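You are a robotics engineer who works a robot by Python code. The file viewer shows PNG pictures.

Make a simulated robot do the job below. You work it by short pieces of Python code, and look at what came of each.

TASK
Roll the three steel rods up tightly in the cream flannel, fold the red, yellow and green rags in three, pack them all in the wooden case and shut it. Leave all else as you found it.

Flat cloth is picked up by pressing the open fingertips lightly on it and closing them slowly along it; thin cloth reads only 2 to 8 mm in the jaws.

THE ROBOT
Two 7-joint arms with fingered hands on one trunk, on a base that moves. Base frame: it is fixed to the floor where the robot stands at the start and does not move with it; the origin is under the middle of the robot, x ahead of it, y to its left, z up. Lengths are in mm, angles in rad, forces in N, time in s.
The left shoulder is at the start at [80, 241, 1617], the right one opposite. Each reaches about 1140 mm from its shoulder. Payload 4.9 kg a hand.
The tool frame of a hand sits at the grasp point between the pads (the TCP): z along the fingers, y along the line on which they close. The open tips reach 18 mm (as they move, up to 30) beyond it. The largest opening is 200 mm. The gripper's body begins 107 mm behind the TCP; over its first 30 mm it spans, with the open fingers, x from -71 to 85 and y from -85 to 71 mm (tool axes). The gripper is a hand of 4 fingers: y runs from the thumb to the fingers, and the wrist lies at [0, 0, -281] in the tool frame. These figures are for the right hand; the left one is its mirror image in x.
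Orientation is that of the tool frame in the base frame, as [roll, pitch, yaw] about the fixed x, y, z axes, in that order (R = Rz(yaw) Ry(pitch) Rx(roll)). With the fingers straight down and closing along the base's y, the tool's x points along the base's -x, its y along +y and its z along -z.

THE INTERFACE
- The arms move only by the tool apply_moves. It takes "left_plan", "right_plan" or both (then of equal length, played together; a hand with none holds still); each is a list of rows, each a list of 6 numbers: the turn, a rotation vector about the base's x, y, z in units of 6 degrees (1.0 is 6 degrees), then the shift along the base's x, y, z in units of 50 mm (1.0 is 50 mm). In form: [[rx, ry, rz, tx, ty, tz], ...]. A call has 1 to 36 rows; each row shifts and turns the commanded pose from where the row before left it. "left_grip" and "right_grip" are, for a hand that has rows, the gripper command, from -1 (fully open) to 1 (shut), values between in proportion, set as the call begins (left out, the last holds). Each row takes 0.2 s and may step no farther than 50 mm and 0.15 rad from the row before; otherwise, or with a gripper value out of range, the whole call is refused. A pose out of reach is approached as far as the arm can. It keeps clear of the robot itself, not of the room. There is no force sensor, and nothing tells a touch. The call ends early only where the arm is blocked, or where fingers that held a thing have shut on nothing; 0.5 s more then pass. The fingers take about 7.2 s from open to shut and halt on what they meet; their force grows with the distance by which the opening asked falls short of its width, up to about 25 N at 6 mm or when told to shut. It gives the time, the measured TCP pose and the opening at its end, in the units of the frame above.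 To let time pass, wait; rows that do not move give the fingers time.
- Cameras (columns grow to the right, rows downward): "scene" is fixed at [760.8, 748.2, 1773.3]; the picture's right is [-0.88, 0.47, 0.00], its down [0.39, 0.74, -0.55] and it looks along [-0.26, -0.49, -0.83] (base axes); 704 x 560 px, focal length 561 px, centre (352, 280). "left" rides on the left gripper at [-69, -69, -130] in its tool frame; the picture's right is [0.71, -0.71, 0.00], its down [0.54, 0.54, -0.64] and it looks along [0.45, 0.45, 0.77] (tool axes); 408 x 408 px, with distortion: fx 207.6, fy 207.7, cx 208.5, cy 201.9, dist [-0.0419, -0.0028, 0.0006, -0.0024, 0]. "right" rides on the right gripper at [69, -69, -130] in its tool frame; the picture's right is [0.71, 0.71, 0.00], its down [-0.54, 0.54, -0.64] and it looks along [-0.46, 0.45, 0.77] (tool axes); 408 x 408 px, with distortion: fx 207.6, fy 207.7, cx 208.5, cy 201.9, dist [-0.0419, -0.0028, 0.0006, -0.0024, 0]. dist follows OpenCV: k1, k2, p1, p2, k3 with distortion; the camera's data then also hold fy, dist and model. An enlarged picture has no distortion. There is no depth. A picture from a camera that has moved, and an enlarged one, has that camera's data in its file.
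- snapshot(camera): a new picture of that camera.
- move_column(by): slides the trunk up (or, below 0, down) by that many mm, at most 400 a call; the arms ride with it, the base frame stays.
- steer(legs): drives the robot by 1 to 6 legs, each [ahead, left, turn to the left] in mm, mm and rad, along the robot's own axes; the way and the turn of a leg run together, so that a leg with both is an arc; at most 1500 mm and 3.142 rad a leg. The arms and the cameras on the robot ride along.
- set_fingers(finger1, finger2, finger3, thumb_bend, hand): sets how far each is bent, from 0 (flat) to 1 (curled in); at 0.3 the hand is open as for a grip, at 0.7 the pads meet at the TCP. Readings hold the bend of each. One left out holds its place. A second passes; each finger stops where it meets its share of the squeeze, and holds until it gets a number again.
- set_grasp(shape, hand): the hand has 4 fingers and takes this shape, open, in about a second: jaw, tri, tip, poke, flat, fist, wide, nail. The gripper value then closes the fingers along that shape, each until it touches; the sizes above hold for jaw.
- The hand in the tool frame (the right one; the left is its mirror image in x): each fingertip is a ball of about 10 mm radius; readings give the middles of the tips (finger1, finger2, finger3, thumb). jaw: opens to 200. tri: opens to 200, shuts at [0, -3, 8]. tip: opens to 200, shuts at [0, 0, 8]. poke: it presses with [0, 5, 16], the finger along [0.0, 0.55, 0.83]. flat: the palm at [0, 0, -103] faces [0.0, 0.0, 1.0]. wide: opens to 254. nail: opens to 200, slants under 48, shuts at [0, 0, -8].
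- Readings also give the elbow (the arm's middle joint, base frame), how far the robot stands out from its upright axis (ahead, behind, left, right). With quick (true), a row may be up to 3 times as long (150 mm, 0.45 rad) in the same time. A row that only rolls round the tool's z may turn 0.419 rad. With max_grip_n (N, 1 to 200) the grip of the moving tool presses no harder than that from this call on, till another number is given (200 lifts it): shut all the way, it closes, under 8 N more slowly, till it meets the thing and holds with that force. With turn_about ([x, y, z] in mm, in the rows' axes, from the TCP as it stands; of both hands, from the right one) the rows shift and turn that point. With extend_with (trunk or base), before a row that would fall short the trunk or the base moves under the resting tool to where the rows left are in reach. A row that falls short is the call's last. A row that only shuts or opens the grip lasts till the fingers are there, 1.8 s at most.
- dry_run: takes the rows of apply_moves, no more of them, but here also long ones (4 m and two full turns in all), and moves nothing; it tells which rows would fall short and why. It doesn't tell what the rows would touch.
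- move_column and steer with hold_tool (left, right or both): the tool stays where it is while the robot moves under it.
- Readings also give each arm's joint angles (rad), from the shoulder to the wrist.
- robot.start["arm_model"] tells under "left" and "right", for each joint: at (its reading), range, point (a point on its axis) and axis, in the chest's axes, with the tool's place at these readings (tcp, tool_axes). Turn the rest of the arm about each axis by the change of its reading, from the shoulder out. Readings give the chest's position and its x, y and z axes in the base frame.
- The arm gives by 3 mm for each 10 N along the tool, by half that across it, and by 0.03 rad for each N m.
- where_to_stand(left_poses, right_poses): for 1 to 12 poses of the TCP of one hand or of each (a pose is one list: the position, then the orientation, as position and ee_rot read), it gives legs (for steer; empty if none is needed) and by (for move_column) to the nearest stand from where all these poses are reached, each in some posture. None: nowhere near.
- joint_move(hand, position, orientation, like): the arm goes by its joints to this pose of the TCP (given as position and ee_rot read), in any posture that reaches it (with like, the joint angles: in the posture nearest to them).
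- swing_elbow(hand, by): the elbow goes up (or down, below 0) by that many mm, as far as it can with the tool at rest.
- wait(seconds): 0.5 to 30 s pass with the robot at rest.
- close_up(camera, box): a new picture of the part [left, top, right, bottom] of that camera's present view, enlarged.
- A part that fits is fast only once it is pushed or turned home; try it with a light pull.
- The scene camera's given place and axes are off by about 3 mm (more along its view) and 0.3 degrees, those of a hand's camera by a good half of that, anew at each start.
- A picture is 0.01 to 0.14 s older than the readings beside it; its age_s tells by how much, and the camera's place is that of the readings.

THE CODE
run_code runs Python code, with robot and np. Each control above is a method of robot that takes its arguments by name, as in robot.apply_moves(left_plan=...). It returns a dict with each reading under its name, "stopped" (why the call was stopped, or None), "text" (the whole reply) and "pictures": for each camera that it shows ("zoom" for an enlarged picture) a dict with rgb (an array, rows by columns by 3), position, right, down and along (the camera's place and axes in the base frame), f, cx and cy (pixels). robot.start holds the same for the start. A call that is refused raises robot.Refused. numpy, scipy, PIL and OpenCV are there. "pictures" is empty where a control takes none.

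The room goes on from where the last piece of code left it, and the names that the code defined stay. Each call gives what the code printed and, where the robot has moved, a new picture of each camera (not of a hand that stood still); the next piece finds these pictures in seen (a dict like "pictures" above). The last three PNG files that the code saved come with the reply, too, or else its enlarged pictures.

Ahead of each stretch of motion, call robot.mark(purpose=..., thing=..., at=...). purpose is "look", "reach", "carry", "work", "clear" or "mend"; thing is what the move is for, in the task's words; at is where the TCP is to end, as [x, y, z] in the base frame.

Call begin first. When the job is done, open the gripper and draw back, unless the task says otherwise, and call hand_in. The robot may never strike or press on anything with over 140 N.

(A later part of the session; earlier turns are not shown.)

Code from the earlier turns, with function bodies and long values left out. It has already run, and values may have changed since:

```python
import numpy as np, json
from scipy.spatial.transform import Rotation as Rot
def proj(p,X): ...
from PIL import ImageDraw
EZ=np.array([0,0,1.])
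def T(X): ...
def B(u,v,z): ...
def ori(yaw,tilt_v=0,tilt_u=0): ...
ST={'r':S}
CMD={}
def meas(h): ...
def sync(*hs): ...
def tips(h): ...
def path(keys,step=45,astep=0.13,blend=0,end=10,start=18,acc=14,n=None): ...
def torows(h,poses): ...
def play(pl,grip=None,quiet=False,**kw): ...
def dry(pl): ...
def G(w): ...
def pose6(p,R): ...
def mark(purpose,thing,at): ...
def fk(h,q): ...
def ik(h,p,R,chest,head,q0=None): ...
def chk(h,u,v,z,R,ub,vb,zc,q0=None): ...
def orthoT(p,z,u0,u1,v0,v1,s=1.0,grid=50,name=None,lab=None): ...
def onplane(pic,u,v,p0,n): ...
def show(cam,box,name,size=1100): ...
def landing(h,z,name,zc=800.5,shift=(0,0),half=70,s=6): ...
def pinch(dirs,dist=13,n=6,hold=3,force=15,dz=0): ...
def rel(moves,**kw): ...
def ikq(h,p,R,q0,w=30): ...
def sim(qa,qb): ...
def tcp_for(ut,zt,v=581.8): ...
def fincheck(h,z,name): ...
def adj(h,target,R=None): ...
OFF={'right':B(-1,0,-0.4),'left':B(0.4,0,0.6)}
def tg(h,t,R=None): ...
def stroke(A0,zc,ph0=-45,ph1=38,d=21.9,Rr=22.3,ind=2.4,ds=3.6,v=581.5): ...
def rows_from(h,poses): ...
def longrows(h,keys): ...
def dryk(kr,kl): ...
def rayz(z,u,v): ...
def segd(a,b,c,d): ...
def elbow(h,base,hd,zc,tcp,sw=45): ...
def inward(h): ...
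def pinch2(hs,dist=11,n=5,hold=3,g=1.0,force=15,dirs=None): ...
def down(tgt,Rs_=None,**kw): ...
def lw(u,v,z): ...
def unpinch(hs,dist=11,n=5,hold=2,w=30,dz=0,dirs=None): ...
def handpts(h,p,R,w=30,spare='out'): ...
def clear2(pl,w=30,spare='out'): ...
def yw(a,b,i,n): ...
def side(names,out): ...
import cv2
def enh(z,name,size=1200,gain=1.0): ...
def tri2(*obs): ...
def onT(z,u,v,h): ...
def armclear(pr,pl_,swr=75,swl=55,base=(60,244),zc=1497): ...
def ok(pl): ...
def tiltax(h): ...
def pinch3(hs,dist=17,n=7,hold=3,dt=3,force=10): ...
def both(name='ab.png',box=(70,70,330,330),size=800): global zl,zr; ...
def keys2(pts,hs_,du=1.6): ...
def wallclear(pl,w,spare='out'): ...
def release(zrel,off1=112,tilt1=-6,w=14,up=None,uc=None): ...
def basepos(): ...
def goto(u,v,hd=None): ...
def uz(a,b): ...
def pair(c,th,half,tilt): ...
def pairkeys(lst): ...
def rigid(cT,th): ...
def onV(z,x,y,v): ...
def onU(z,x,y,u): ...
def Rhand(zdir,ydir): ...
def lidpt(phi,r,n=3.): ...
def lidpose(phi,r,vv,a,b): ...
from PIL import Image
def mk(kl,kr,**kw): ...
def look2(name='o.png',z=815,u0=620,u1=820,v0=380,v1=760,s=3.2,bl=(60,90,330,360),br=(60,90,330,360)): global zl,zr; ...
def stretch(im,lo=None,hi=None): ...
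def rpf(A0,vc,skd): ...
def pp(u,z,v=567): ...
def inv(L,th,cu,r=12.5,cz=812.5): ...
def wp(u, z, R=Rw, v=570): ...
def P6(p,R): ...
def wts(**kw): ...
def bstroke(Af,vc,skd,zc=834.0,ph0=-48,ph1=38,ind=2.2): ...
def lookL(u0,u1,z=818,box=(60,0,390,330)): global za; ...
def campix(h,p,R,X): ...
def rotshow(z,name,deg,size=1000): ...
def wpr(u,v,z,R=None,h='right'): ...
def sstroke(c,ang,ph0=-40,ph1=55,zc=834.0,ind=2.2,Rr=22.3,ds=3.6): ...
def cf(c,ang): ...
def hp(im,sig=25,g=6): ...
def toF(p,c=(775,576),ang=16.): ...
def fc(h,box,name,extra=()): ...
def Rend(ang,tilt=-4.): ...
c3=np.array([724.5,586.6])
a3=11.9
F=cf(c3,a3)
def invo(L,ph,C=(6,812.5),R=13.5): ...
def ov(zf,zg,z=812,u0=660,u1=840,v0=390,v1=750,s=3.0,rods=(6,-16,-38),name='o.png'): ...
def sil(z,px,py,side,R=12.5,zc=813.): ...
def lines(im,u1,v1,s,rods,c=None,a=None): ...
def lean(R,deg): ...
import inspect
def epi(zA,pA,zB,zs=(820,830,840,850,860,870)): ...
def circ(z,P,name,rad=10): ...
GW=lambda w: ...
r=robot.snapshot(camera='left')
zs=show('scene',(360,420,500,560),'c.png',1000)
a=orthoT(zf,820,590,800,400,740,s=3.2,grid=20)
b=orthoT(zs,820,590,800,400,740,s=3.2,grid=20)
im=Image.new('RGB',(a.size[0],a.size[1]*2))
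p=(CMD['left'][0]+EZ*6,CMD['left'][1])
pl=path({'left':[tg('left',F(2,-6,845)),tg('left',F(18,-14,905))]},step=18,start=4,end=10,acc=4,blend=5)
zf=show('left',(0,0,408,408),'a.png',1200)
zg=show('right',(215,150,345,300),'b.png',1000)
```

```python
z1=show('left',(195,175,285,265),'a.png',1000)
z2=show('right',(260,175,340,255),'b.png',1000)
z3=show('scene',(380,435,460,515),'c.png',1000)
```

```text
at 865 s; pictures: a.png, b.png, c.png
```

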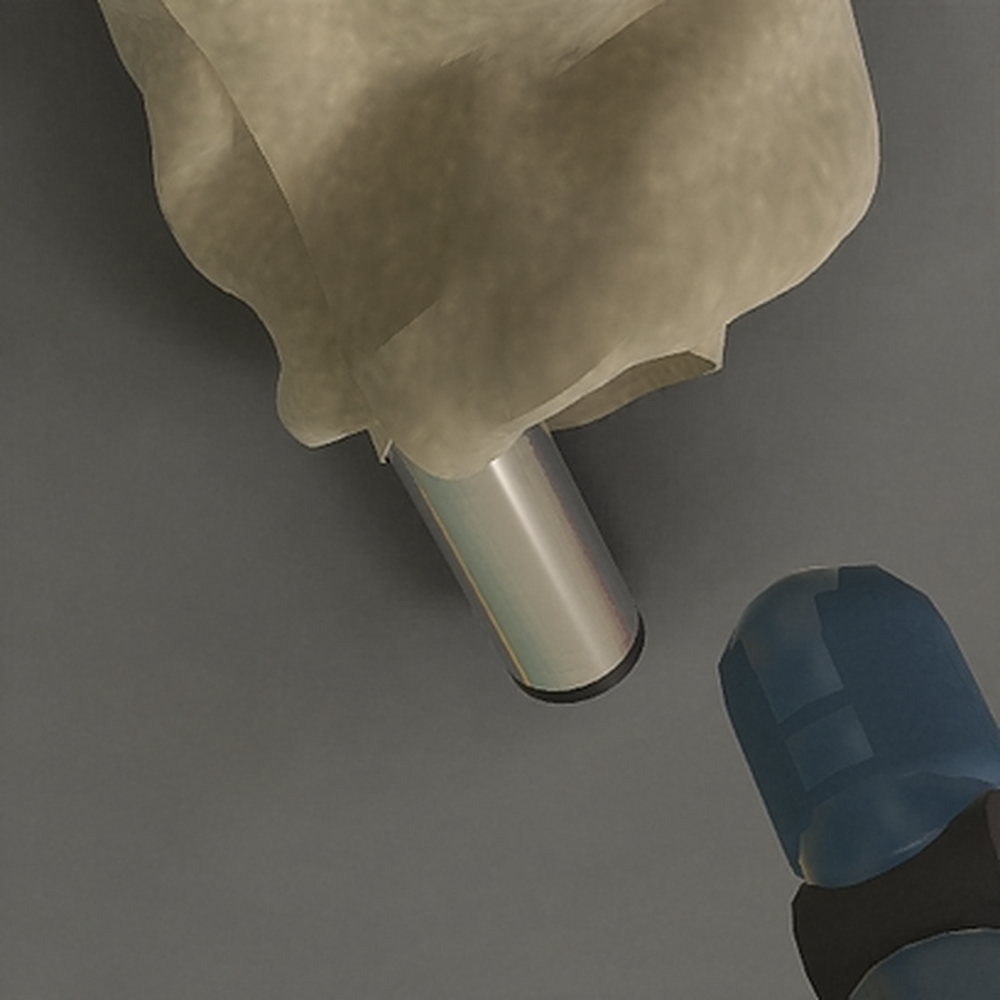

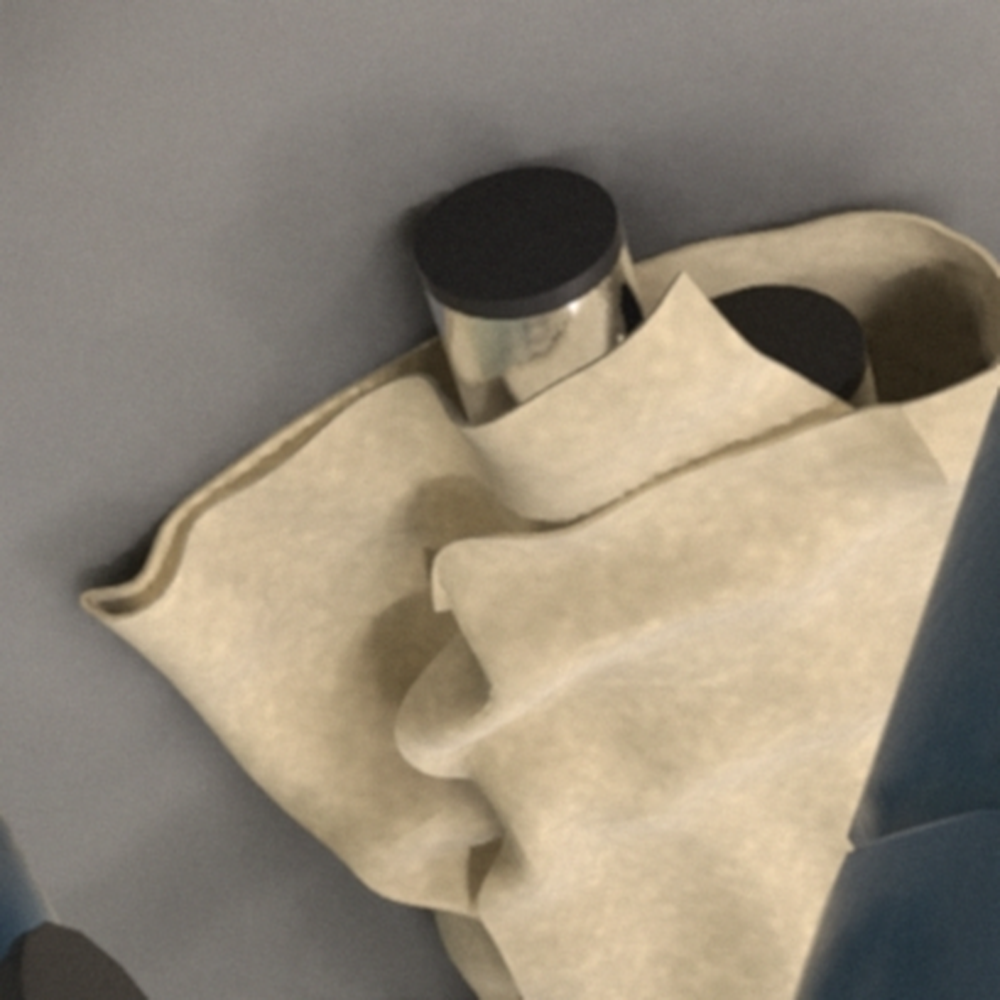

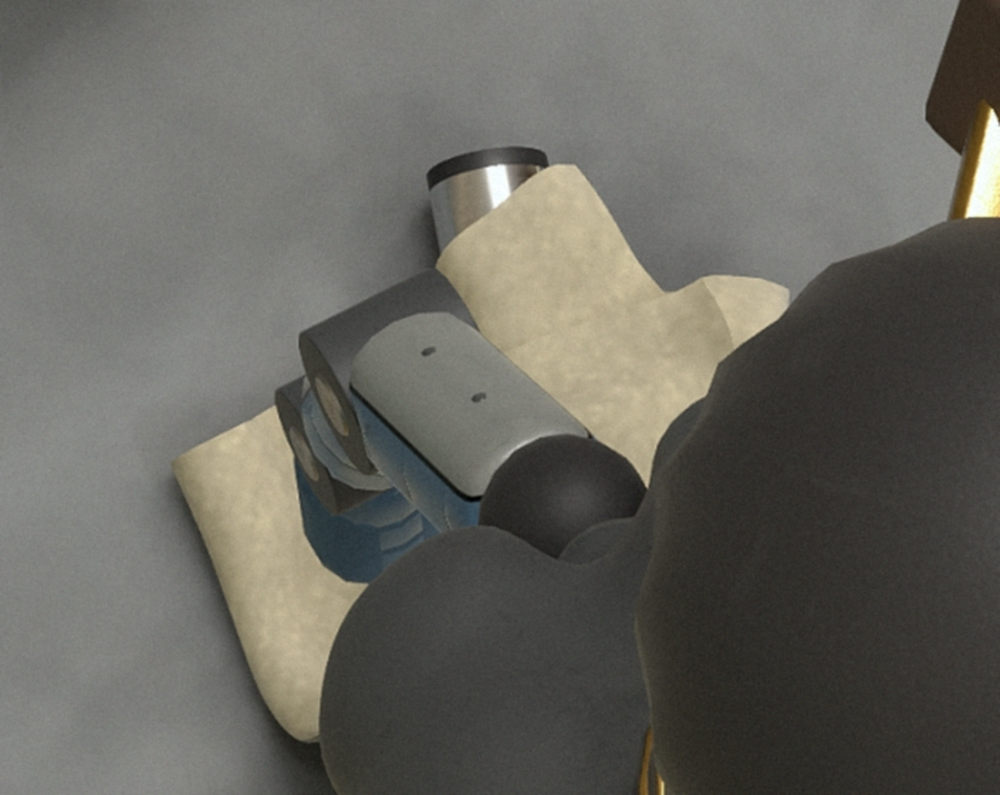

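```python
def bywidth(z,a,b,d=21.9):
    o,d1=rayz(z,*a);_,d2=rayz(z,*b); an=np.arccos(d1@d2); m=(d1+d2)/np.linalg.norm(d1+d2)
    return T(o+m*d/2/np.sin(an/2)).round(1)
print('far rod left end',bywidth(z1,(511,672),(643,620)),'at cloth',bywidth(z1,(402,478),(553,425)))
print([onT(z1,577,646,zz).round(1) for zz in (812,825,840)],[onT(z1,477,450,zz).round(1) for zz in (812,825,840)])
print('middle right end',bywidth(z2,(415,255),(617,212)),onT(z2,516,234,812.5).round(1),tri2((z2,520,302),(z3,488,150)))
print('near right end',onT(z2,765,352,812.5).round(1))
print('scene',bywidth(z3,(428,182),(548,158)))
for nm,p in [('far corner',(85,600)),('loop',(1000,300)),('bottom edge',(860,212))]: print(nm,onT(z2,*p,803).round(1))
print(T(np.array(z1['position'])),T(np.array(z2['position'])))
```

```text
far rod left end [811.2 726.3 797.2] at cloth [780.1 680.5 806.9]
[array([799.3, 713.6, 812. ]), array([788.9, 702.5, 825. ]), array([777. , 689.6, 840. ])] [array([776.3, 676.8, 812. ]), array([767.2, 667.8, 825. ]), array([756.8, 657.4, 840. ])]
middle right end [617.5 454.1 800.7] [613.2 443.8 812.5] (array([615.1, 447.3, 819.1]), [2.7, 2.7])
near right end [610.1 481.3 812.5]
scene [601.6 443.3 770.7]
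far corner [688.4 451.1 803. ]
loop [593.4 508.2 803. ]
bottom edge [593.7 483.2 803. ]
[ 622.1  523.4 1033.9] [ 535.7  248.8 1031.4]
at 865 s; pictures: none, as the robot has not moved
```

```python
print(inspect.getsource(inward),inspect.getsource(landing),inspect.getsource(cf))
c3=np.array([690.,570.]);a3=30.7;F=cf(c3,a3)
av=B(np.sin(np.radians(a3)),np.cos(np.radians(a3)),0); nv=B(-np.cos(np.radians(a3)),np.sin(np.radians(a3)),0)
for h in ('left','right'): OFF[h]=meas(h)[0]-CMD[h][0]
RL=ori(-210.7);RR=ori(-30.7)
pl=path({'left':[tg('left',F(-8,90,905),ori(-160)),tg('left',F(-15,130,892),RL)],'right':[tg('right',F(-10,-200,900),ori(-22)),tg('right',F(-8,-125,890),RR)]},step=40,astep=0.14,blend=12)
print(len(pl['left']),clear2(pl,50),ok(pl))
```

```text
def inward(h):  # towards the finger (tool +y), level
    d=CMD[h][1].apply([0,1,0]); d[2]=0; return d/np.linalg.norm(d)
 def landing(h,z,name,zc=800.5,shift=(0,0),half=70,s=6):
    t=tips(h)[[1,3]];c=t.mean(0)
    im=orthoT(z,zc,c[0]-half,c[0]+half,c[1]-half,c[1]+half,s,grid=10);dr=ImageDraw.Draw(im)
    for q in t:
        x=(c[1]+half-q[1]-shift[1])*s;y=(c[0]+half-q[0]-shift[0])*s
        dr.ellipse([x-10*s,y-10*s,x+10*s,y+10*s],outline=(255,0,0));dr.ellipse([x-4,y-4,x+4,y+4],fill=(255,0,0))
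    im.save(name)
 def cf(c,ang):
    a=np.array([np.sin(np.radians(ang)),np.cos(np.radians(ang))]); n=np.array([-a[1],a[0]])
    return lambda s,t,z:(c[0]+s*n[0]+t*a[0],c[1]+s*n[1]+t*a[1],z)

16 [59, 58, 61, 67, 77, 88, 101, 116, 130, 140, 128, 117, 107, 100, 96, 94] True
at 865 s; pictures: scene
```

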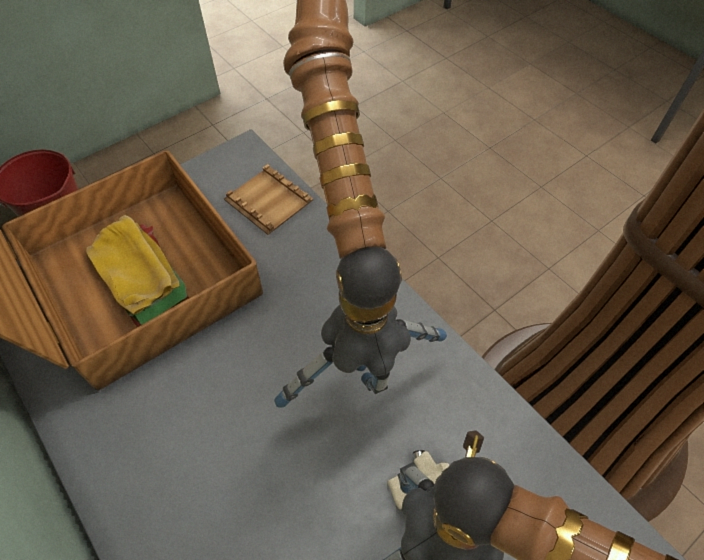

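```python
mark('mend','cream flannel: corners of its outer flap',B(*F(-15,130,892)))
r=robot.set_grasp(shape='tip',hand='left'); ST['r']=r
play(pl,grip={'left':G(44),'right':G(44)},max_grip_n=14)
zf=show('left',(70,70,290,290),'a.png',1200); zg=show('right',(120,60,340,280),'b.png',1200)
def orthoF(p,z,n0,n1,a0,a1,s=3.,grid=20,rods=()):
    """top view in the roll frame: far side up, left to the left"""
    H=int((n1-n0)*s);W=int((a1-a0)*s)
    aa,nn=np.meshgrid(a1-(np.arange(W)+.5)/s,n0+(np.arange(H)+.5)/s)
    X=B(c3[0],c3[1],z)+nn.ravel()[:,None]*nv+aa.ravel()[:,None]*av
    uv=proj(p,X)-0.5;d=X-np.array(p['position']);ang=(d@np.array(p['along']))/np.linalg.norm(d,axis=1); uv[ang<0.5]=-10
    im=Image.fromarray(cv2.remap(np.ascontiguousarray(p['rgb']),uv[:,0].reshape(H,W).astype(np.float32),uv[:,1].reshape(H,W).astype(np.float32),cv2.INTER_CUBIC));dr=ImageDraw.Draw(im)
    for x in range(int(np.ceil(n0/grid)*grid),int(n1)+1,grid):
        r=(x-n0)*s;dr.text((2,r-5),str(x),fill=(0,255,255))
        for y in range(int(np.ceil(a0/grid)*grid),int(a1)+1,grid):
            cc=(a1-y)*s; dr.line([(cc-3,r),(cc+3,r)],fill=(0,255,255));dr.line([(cc,r-3),(cc,r+3)],fill=(0,255,255))
    for y in range(int(np.ceil(a0/grid)*grid),int(a1)+1,grid): dr.text(((a1-y)*s-8,2),str(y),fill=(0,255,255))
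    for q in rods:
        n,b0,b1=(q,-95,105) if np.isscalar(q) else q
        dr.line([((a1-b0)*s,(n-n0)*s),((a1-b1)*s,(n-n0)*s)],fill=(255,0,0))
    return im
def ovF(zf,zg,z=815,n0=-85,n1=85,a0=-180,a1=200,s=3.2,rods=(),name='o.png'):
    a=orthoF(zf,z,n0,n1,a0,a1,s,rods=rods);b=orthoF(zg,z,n0,n1,a0,a1,s,rods=rods)
    im=Image.new('RGB',(a.size[0],a.size[1]*2));im.paste(a,(0,0));im.paste(b,(0,a.size[1]));im.save(name)
ovF(zf,zg,rods=((-20.2,-20.5,179.5),(1.5,-146,54),(23.4,-117,83)))
```

```text
left t=870.5 T [769.4 673.6 892.3] err [ 1.4 -1.2 -1.6] rot err 0.3 w 42.8 tip bend [0.0, 0.61, 0.06, 0.61] q [0.487, 1.34, -2.039, 1.398, 1.393, -1.079, -1.087]
right t=870.5 T [633.2 458.9 890.5] err [-0.4  1.4  0.2] rot err 0.4 w 43.8 tip bend [0.0, 0.61, 0.0, 0.61] q [0.599, 1.253, -2.049, 1.775, 1.133, -1.199, 0.295]
at 871 s; pictures: scene, right, left, a.png, b.png, o.png
```

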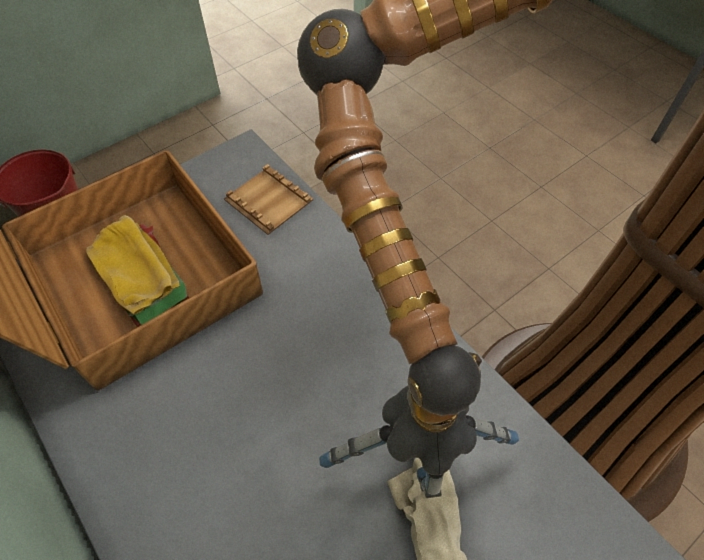

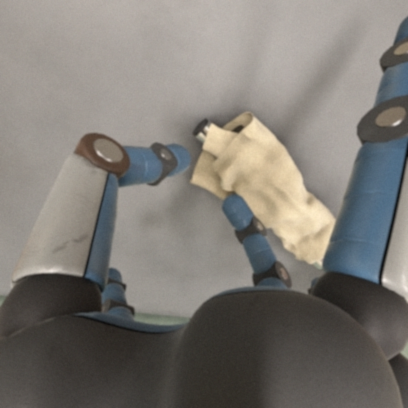

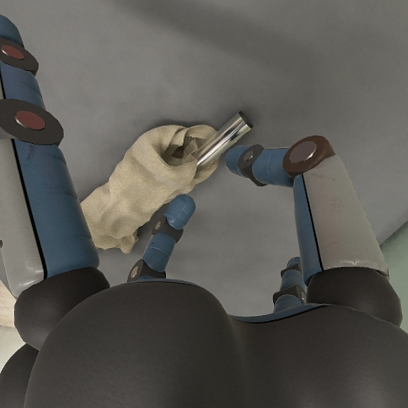

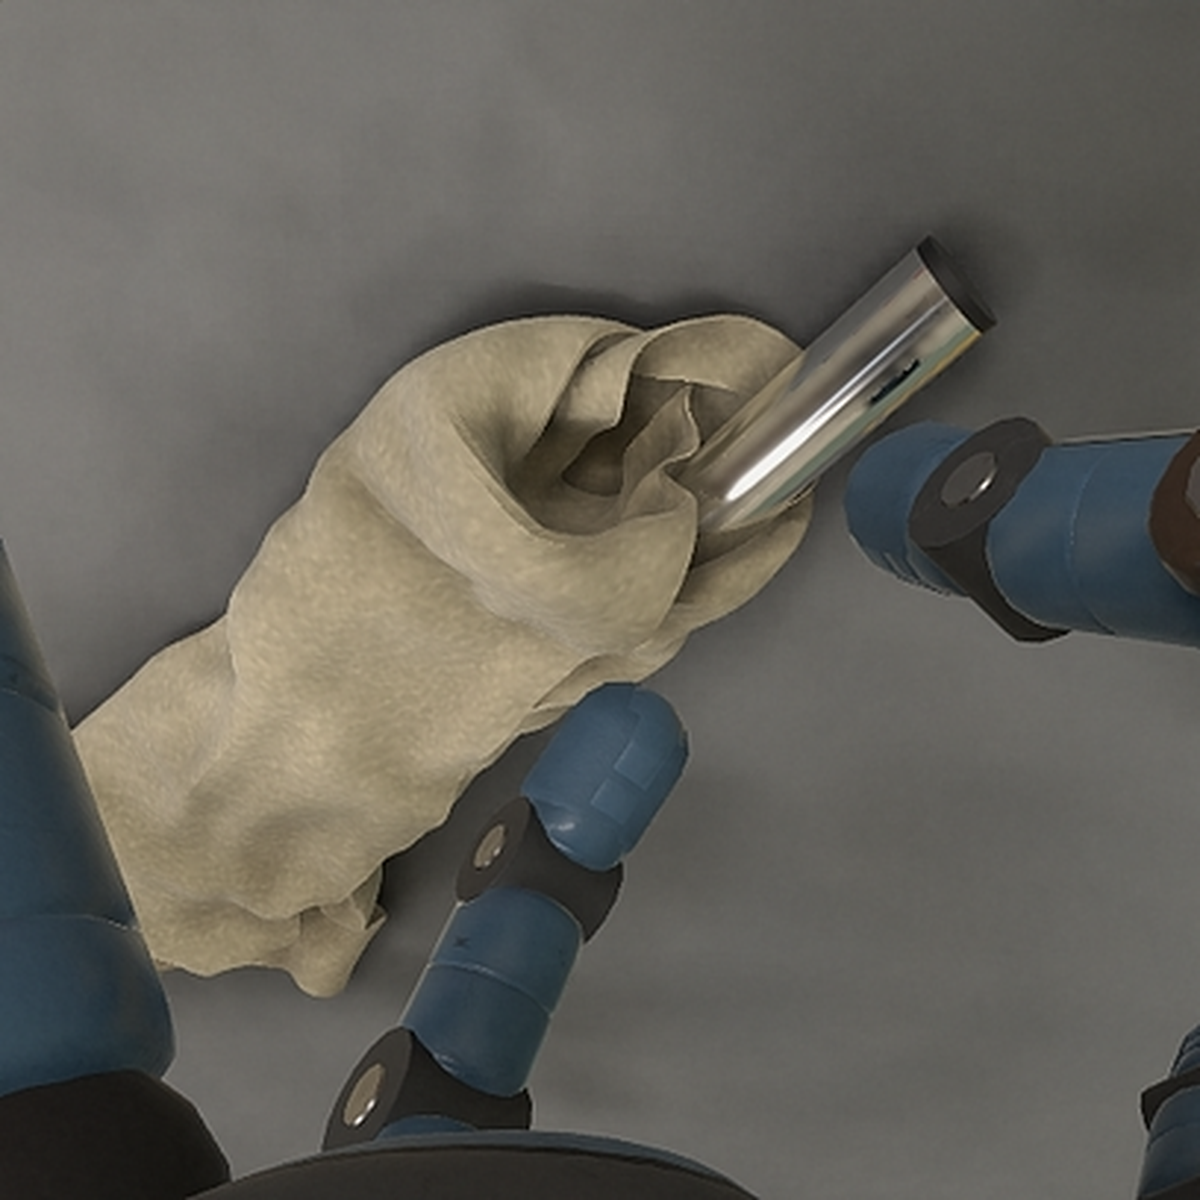

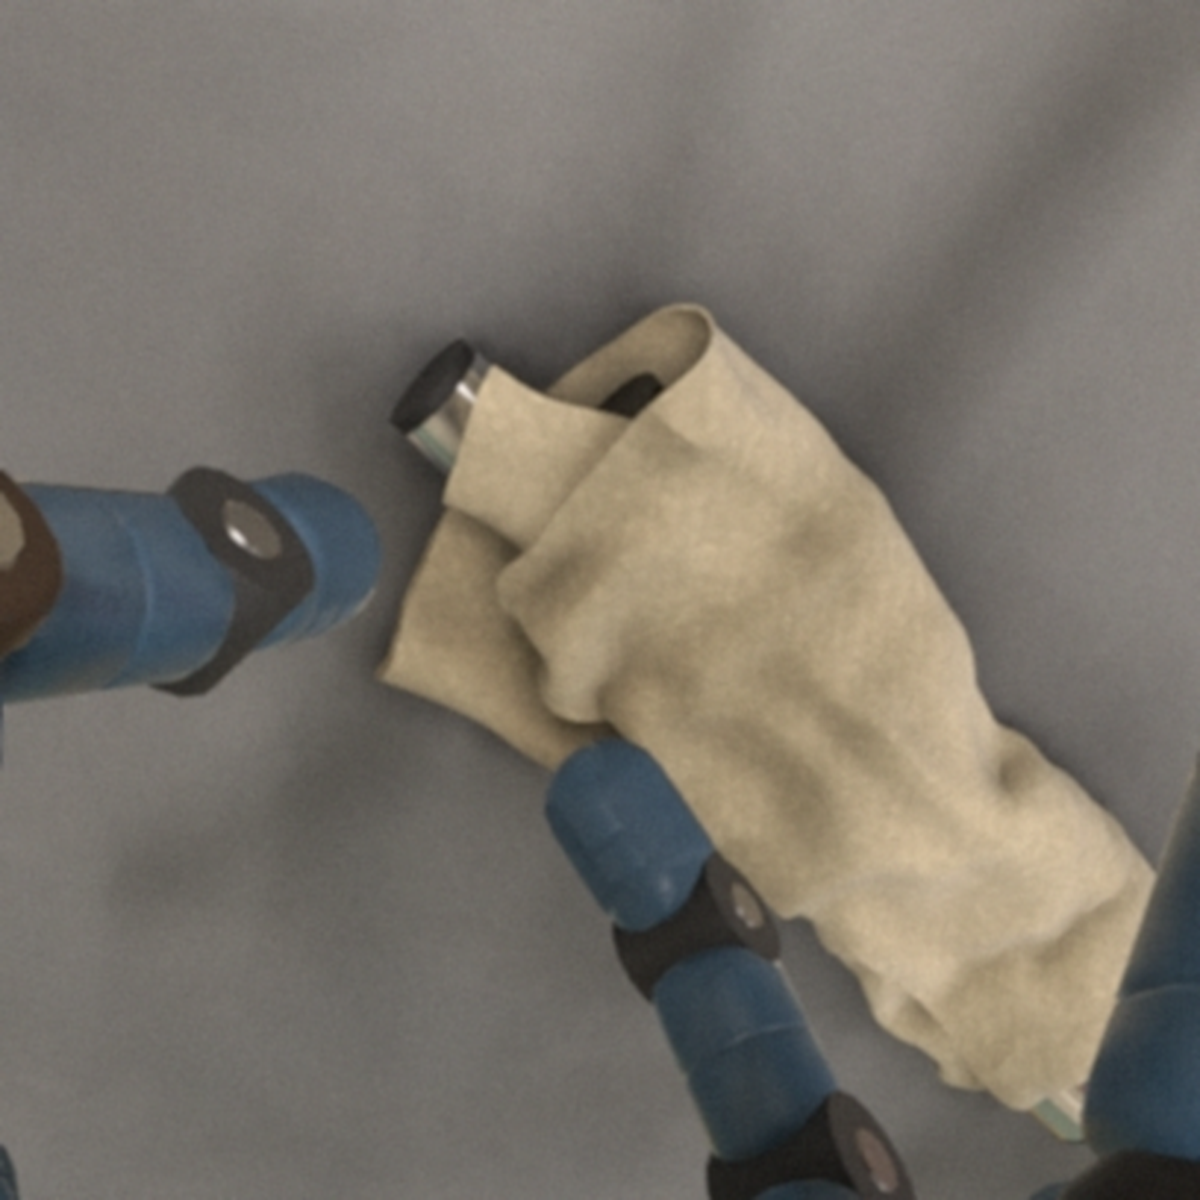

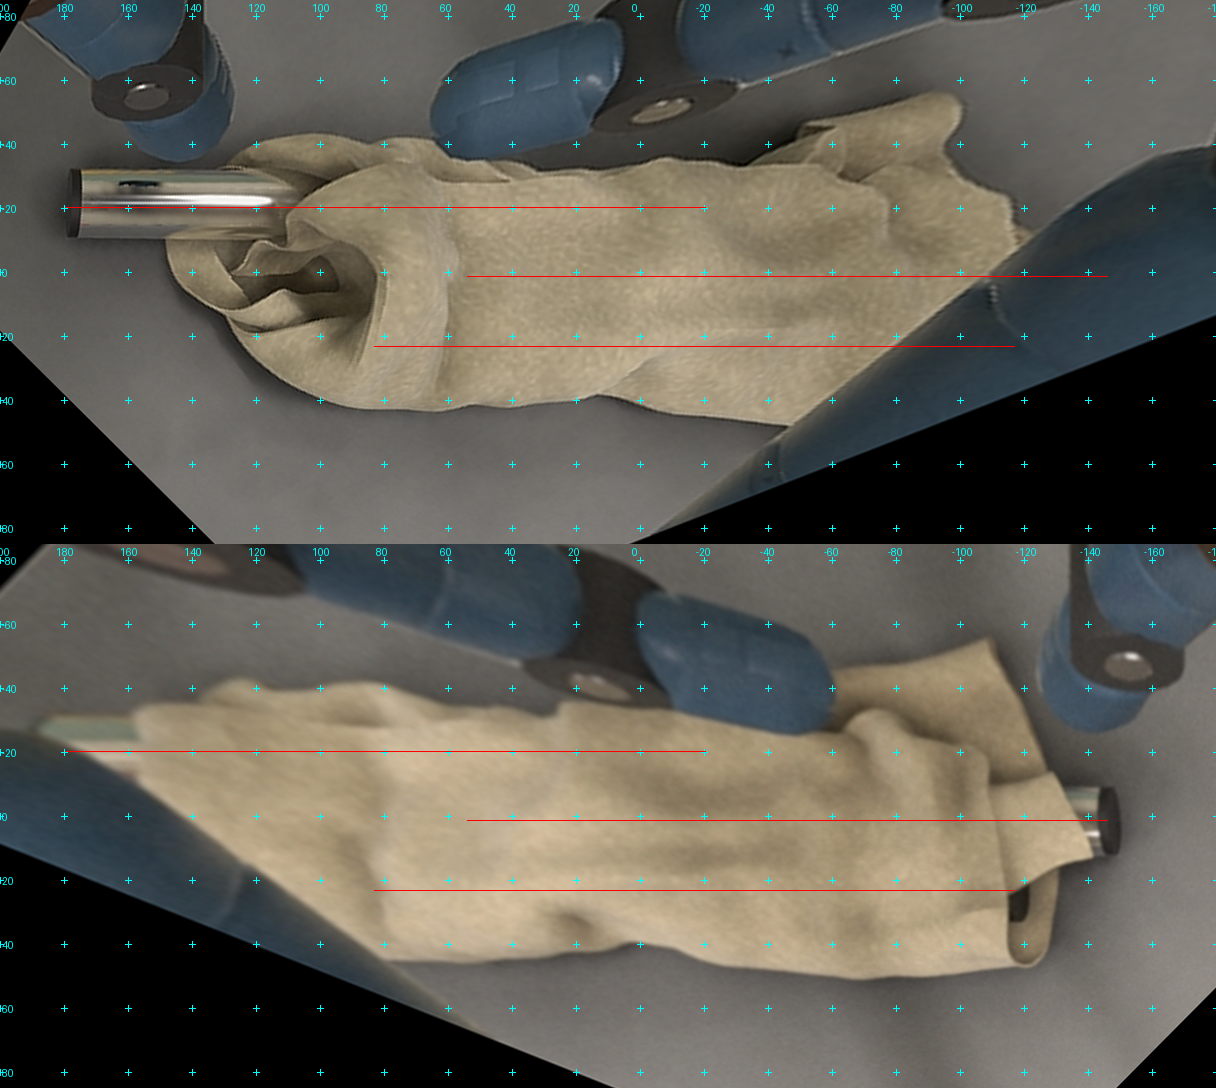

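```python
print('far rod',[sil(zf,*p,1,R=10.95,zc=812.7) for p in ((915,247),(810,345),(700,447))],[sil(zf,*p,-1,R=10.95,zc=812.7) for p in ((982,333),(900,403),(810,478))],toF(onT(zf,963,280,812.7),c3,a3))
print('middle end',toF(onT(zg,428,385,812.7),c3,a3),'near end',toF(onT(zg,628,402,812.7),c3,a3))
for nm,p in (('inner corner',(495,367)),('inner edge far',(445,497)),('under outer',(632,417)),('flap corner',(500,578))): print(nm,[toF(onT(zg,*p,z),c3,a3) for z in (824,835)])
for a,b in (((495,367),(685,272)),((445,497),(470,428)),((632,417),(855,405)),((500,578),(440,545)),((565,718),(410,755)),((380,675),(85,600))):
    q,e=tri2((zg,*a),(z2,*b)); print(a,toF(q,c3,a3),q[2],e)
z4=show('left',(145,105,235,205),'a.png',1200)
```

```text
far rod [(-22.7, 175.5), (-22.5, 149.4), (-22.0, 118.8)] [(-20.9, 174.6), (-20.6, 154.2), (-20.0, 130.1)] [-22.2 178.1]
middle end [   0.8 -147.1] near end [  26.  -117.5]
inner corner [array([  15. , -143.4]), array([  17.5, -146.2])]
inner edge far [array([  -9.4, -132.3]), array([  -5.5, -135.7])]
under outer [array([  26.6, -118.9]), array([  28.5, -123.1])]
flap corner [array([ -14.1, -111.9]), array([ -10. , -116.5])]
(495, 367) [  14.8 -143.1] 822.2 [0.3, 0.3]
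(445, 497) [ -10.1 -131.7] 822.6 [0.2, 0.2]
(632, 417) [  27.3 -120.2] 827.0 [0.2, 0.2]
(500, 578) [ -16.8 -109.1] 817.8 [0.3, 0.3]
(565, 718) [-29.4 -74.2] 820.2 [0.8, 0.8]
(380, 675) [ -59.2 -106. ] 806.0 [0.3, 0.3]
at 871 s; pictures: a.png
```

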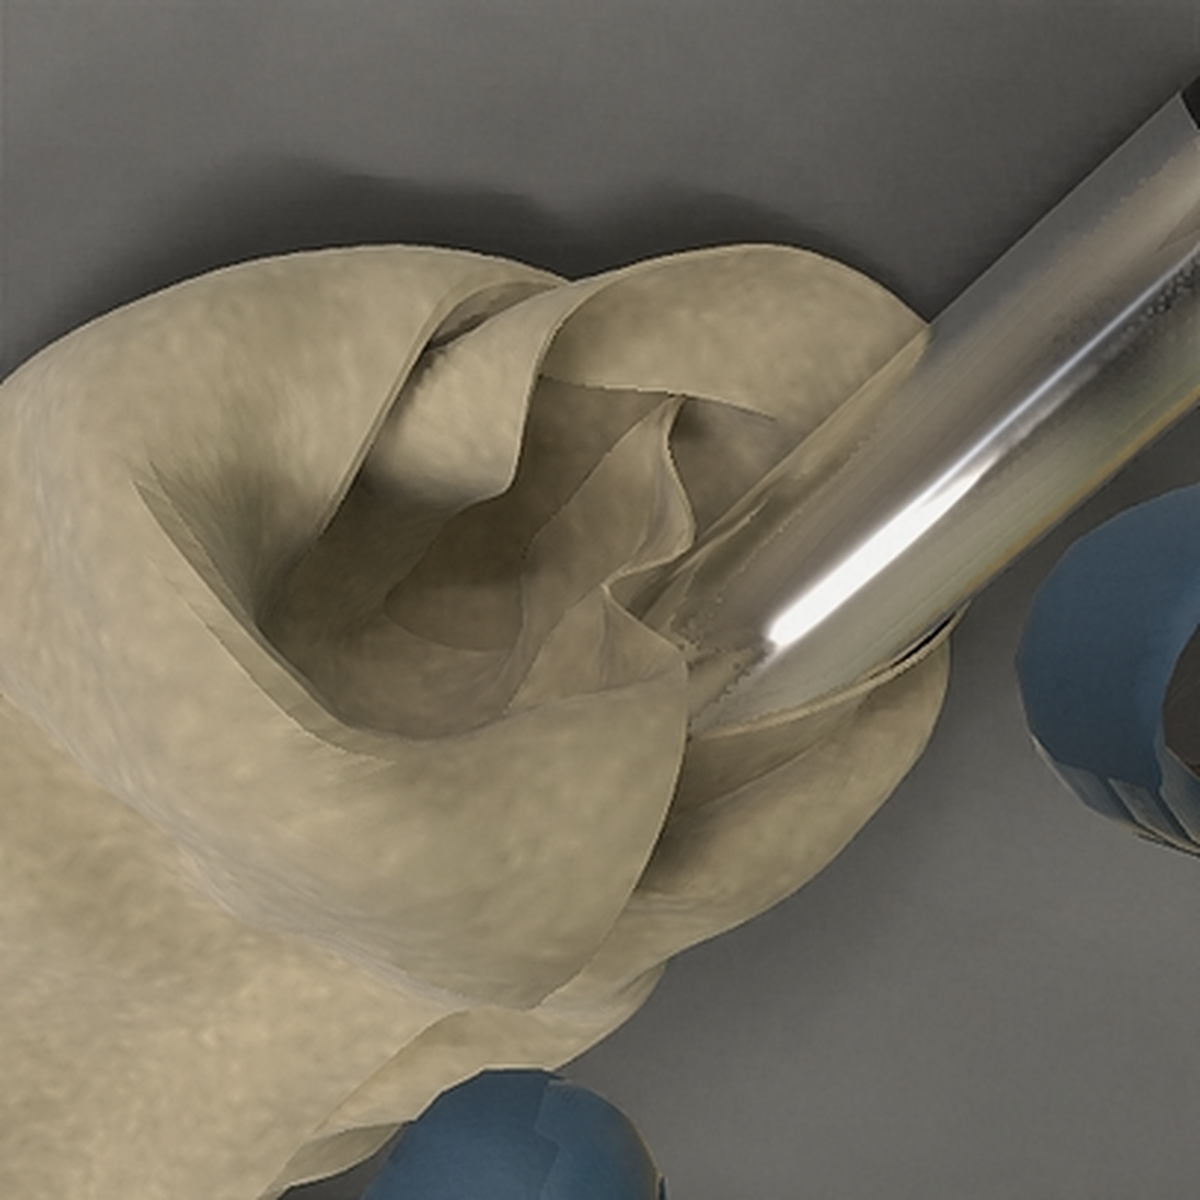

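```python
mark('mend','steel rod: push it back into the roll',B(*F(-22,115,824)))
r=robot.set_grasp(shape='poke',hand='left'); ST['r']=r; print(r['left_fingertips'],r['left_bend'])
OFF['left']=meas('left')[0]-CMD['left'][0]
pl=path({'left':[tg('left',F(-22,196,872),RL),tg('left',F(-23,200,836),RL),tg('left',F(-23,196,823),RL)]},step=24,start=12,end=5,acc=8,blend=7)
print(len(pl['left']),ok(pl))
play(pl)
print([np.r_[toF(t,c3,a3),t[2]].round(1) for t in tips('left')])
zf=show('left',(50,70,330,350),'a.png',1200)
```

```text
[[-32.8, -0.5, -34.2], [-0.1, 32.8, -35.7], [32.3, -0.3, -35.0], [0.5, 3.3, 7.2]] [0.75, 0.75, 0.75, 0.82]
8 True
left t=874.2 T [810.  727.1 822.2] err [ 1.6 -0.8 -2.3] rot err 0.2 w 0.0 poke bend [0.75, 0.75, 0.75, 0.79] q [0.461, 1.23, -2.042, 1.114, 1.435, -1.011, -1.325]
[array([ 11.1, 196.2, 860.6]), array([-23.4, 162.8, 860.3]), array([-56.4, 196.5, 859.9]), array([-23.4, 196.3, 814.5])]
at 874 s; pictures: scene, left, a.png
```

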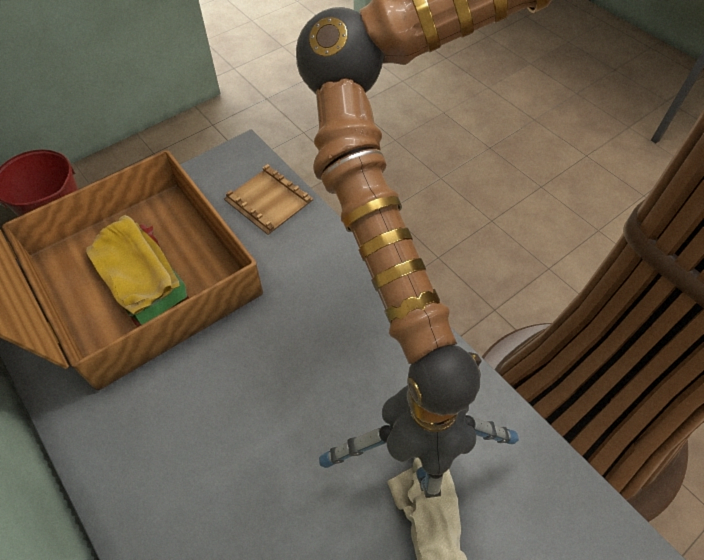

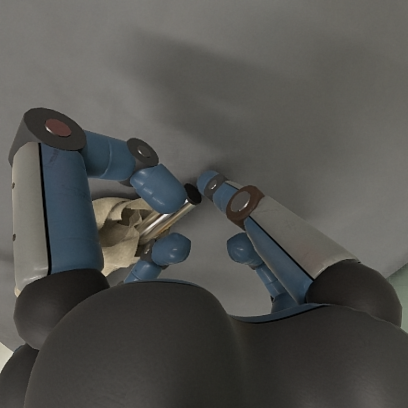

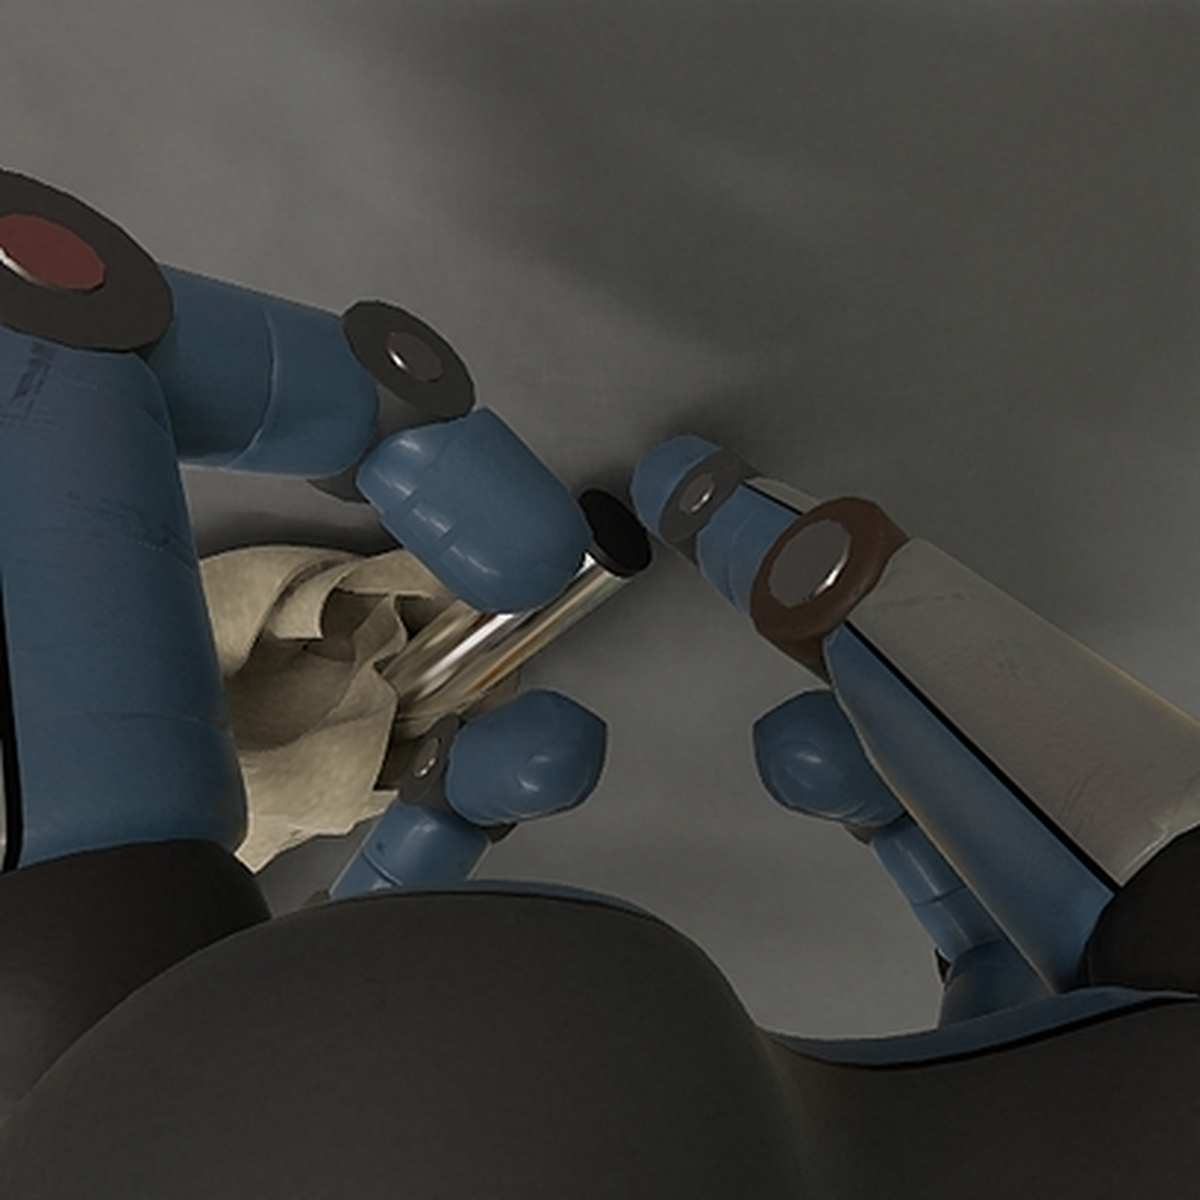

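```python
def leanA(R,deg):
    """tips point toward +a for deg>0"""
    s=1 if (Rot.from_rotvec(nv*0.1).apply(-EZ))@av>0 else -1
    return Rot.from_rotvec(nv*np.radians(s*deg))*R
def ballpose(h,t,R,tip=(0,0,8)): return (B(*t)-R.apply(tip)-OFF[h],R)
OFF['left']=meas('left')[0]-CMD['left'][0]
Rk=leanA(RL,-22)
pl=path({'left':[ballpose('left',F(-23,191,815.5),Rk)]},step=10,astep=0.1,start=6,end=6,acc=4)
CMD0=CMD['left']; CMD['left']=pl['left'][-1]
p2=path({'left':[ballpose('left',F(-22.5,152,816),Rk)]},step=8,start=4,end=4,acc=2); CMD['left']=CMD0
pl['left']+=p2['left']; print(len(pl['left']),ok(pl))
play(pl)
print([np.r_[toF(t,c3,a3),t[2]].round(1) for t in tips('left')])
zf=show('left',(50,70,330,350),'a.png',1100); zg=show('right',(170,100,340,280),'b.png',1100)
```

```text
12 True
left t=877.2 T [788.4 691.8 823.7] err [ 1.5 -0.8 -2. ] rot err 0.2 w 0.0 poke bend [0.75, 0.75, 0.75, 0.83] q [0.489, 1.1, -1.831, 0.911, 1.751, -1.117, -1.752]
[array([ 11.9, 169.4, 859.1]), array([-22.6, 138.3, 871.7]), array([-55.7, 169.3, 858.8]), array([-22.8, 152. , 816.6])]
at 877 s; pictures: scene, left, a.png, b.png
```

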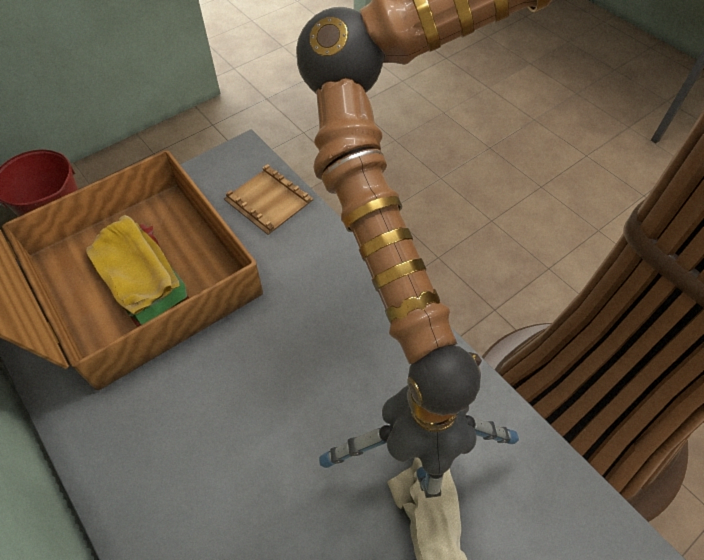

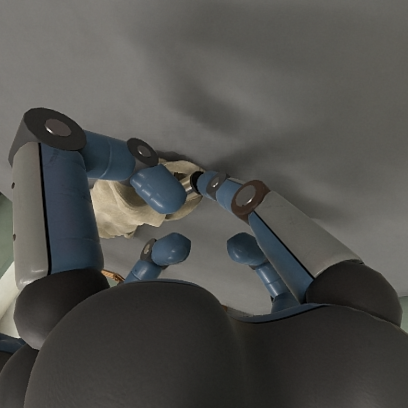

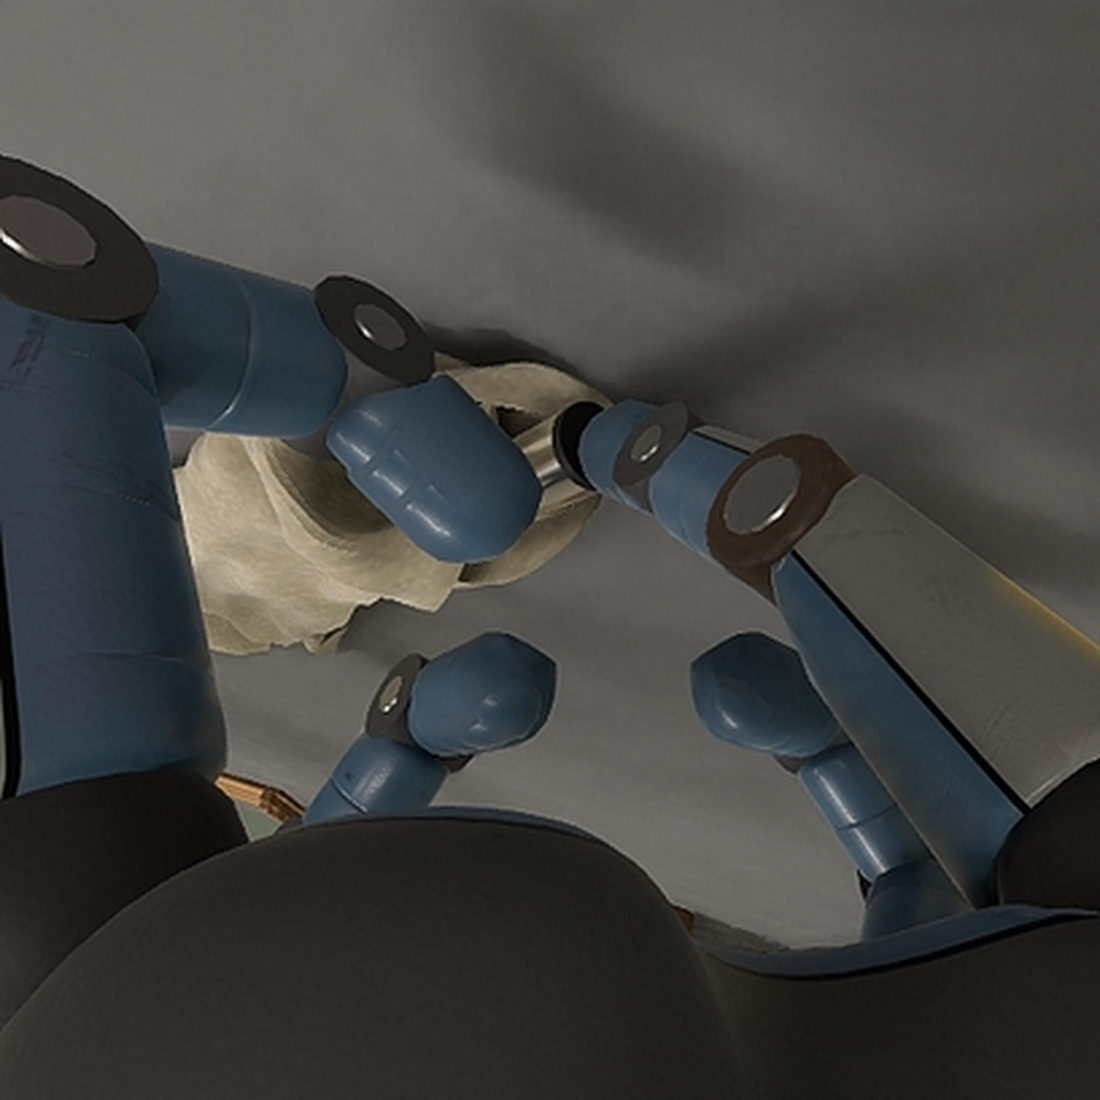

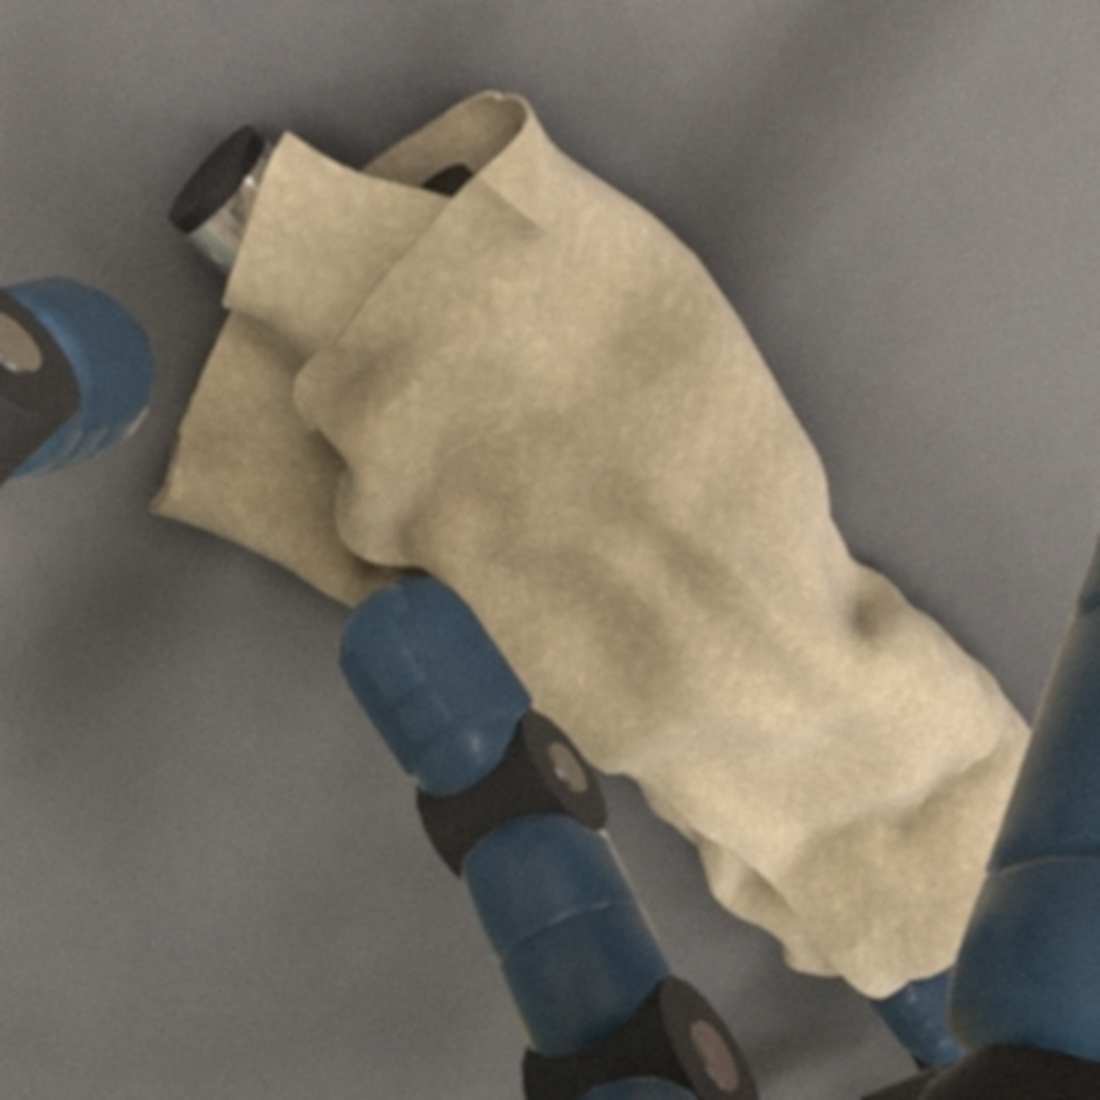

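```python
pl=path({'left':[ballpose('left',F(-21.8,114,816.5),Rk)]},step=8,start=4,end=3,acc=2)
play(pl)
print([np.r_[toF(t,c3,a3),t[2]].round(1) for t in tips('left')])
zf=show('left',(50,70,330,350),'a.png',1100); zg=show('right',(170,100,340,280),'b.png',1100); zs=show('scene',(370,440,490,560),'c.png',1000)
```

```text
left t=879.0 T [768.5 660.  824.5] err [ 1.6 -0.4 -1.7] rot err 0.2 w 0.0 poke bend [0.75, 0.75, 0.75, 0.8] q [0.497, 1.107, -1.866, 1.016, 1.726, -1.079, -1.651]
[array([ 12.7, 131.8, 859.9]), array([-21.7, 100.7, 872.5]), array([-54.9, 131.7, 859.6]), array([-22. , 114.5, 817.4])]
at 879 s; pictures: scene, left, a.png, b.png, c.png
```

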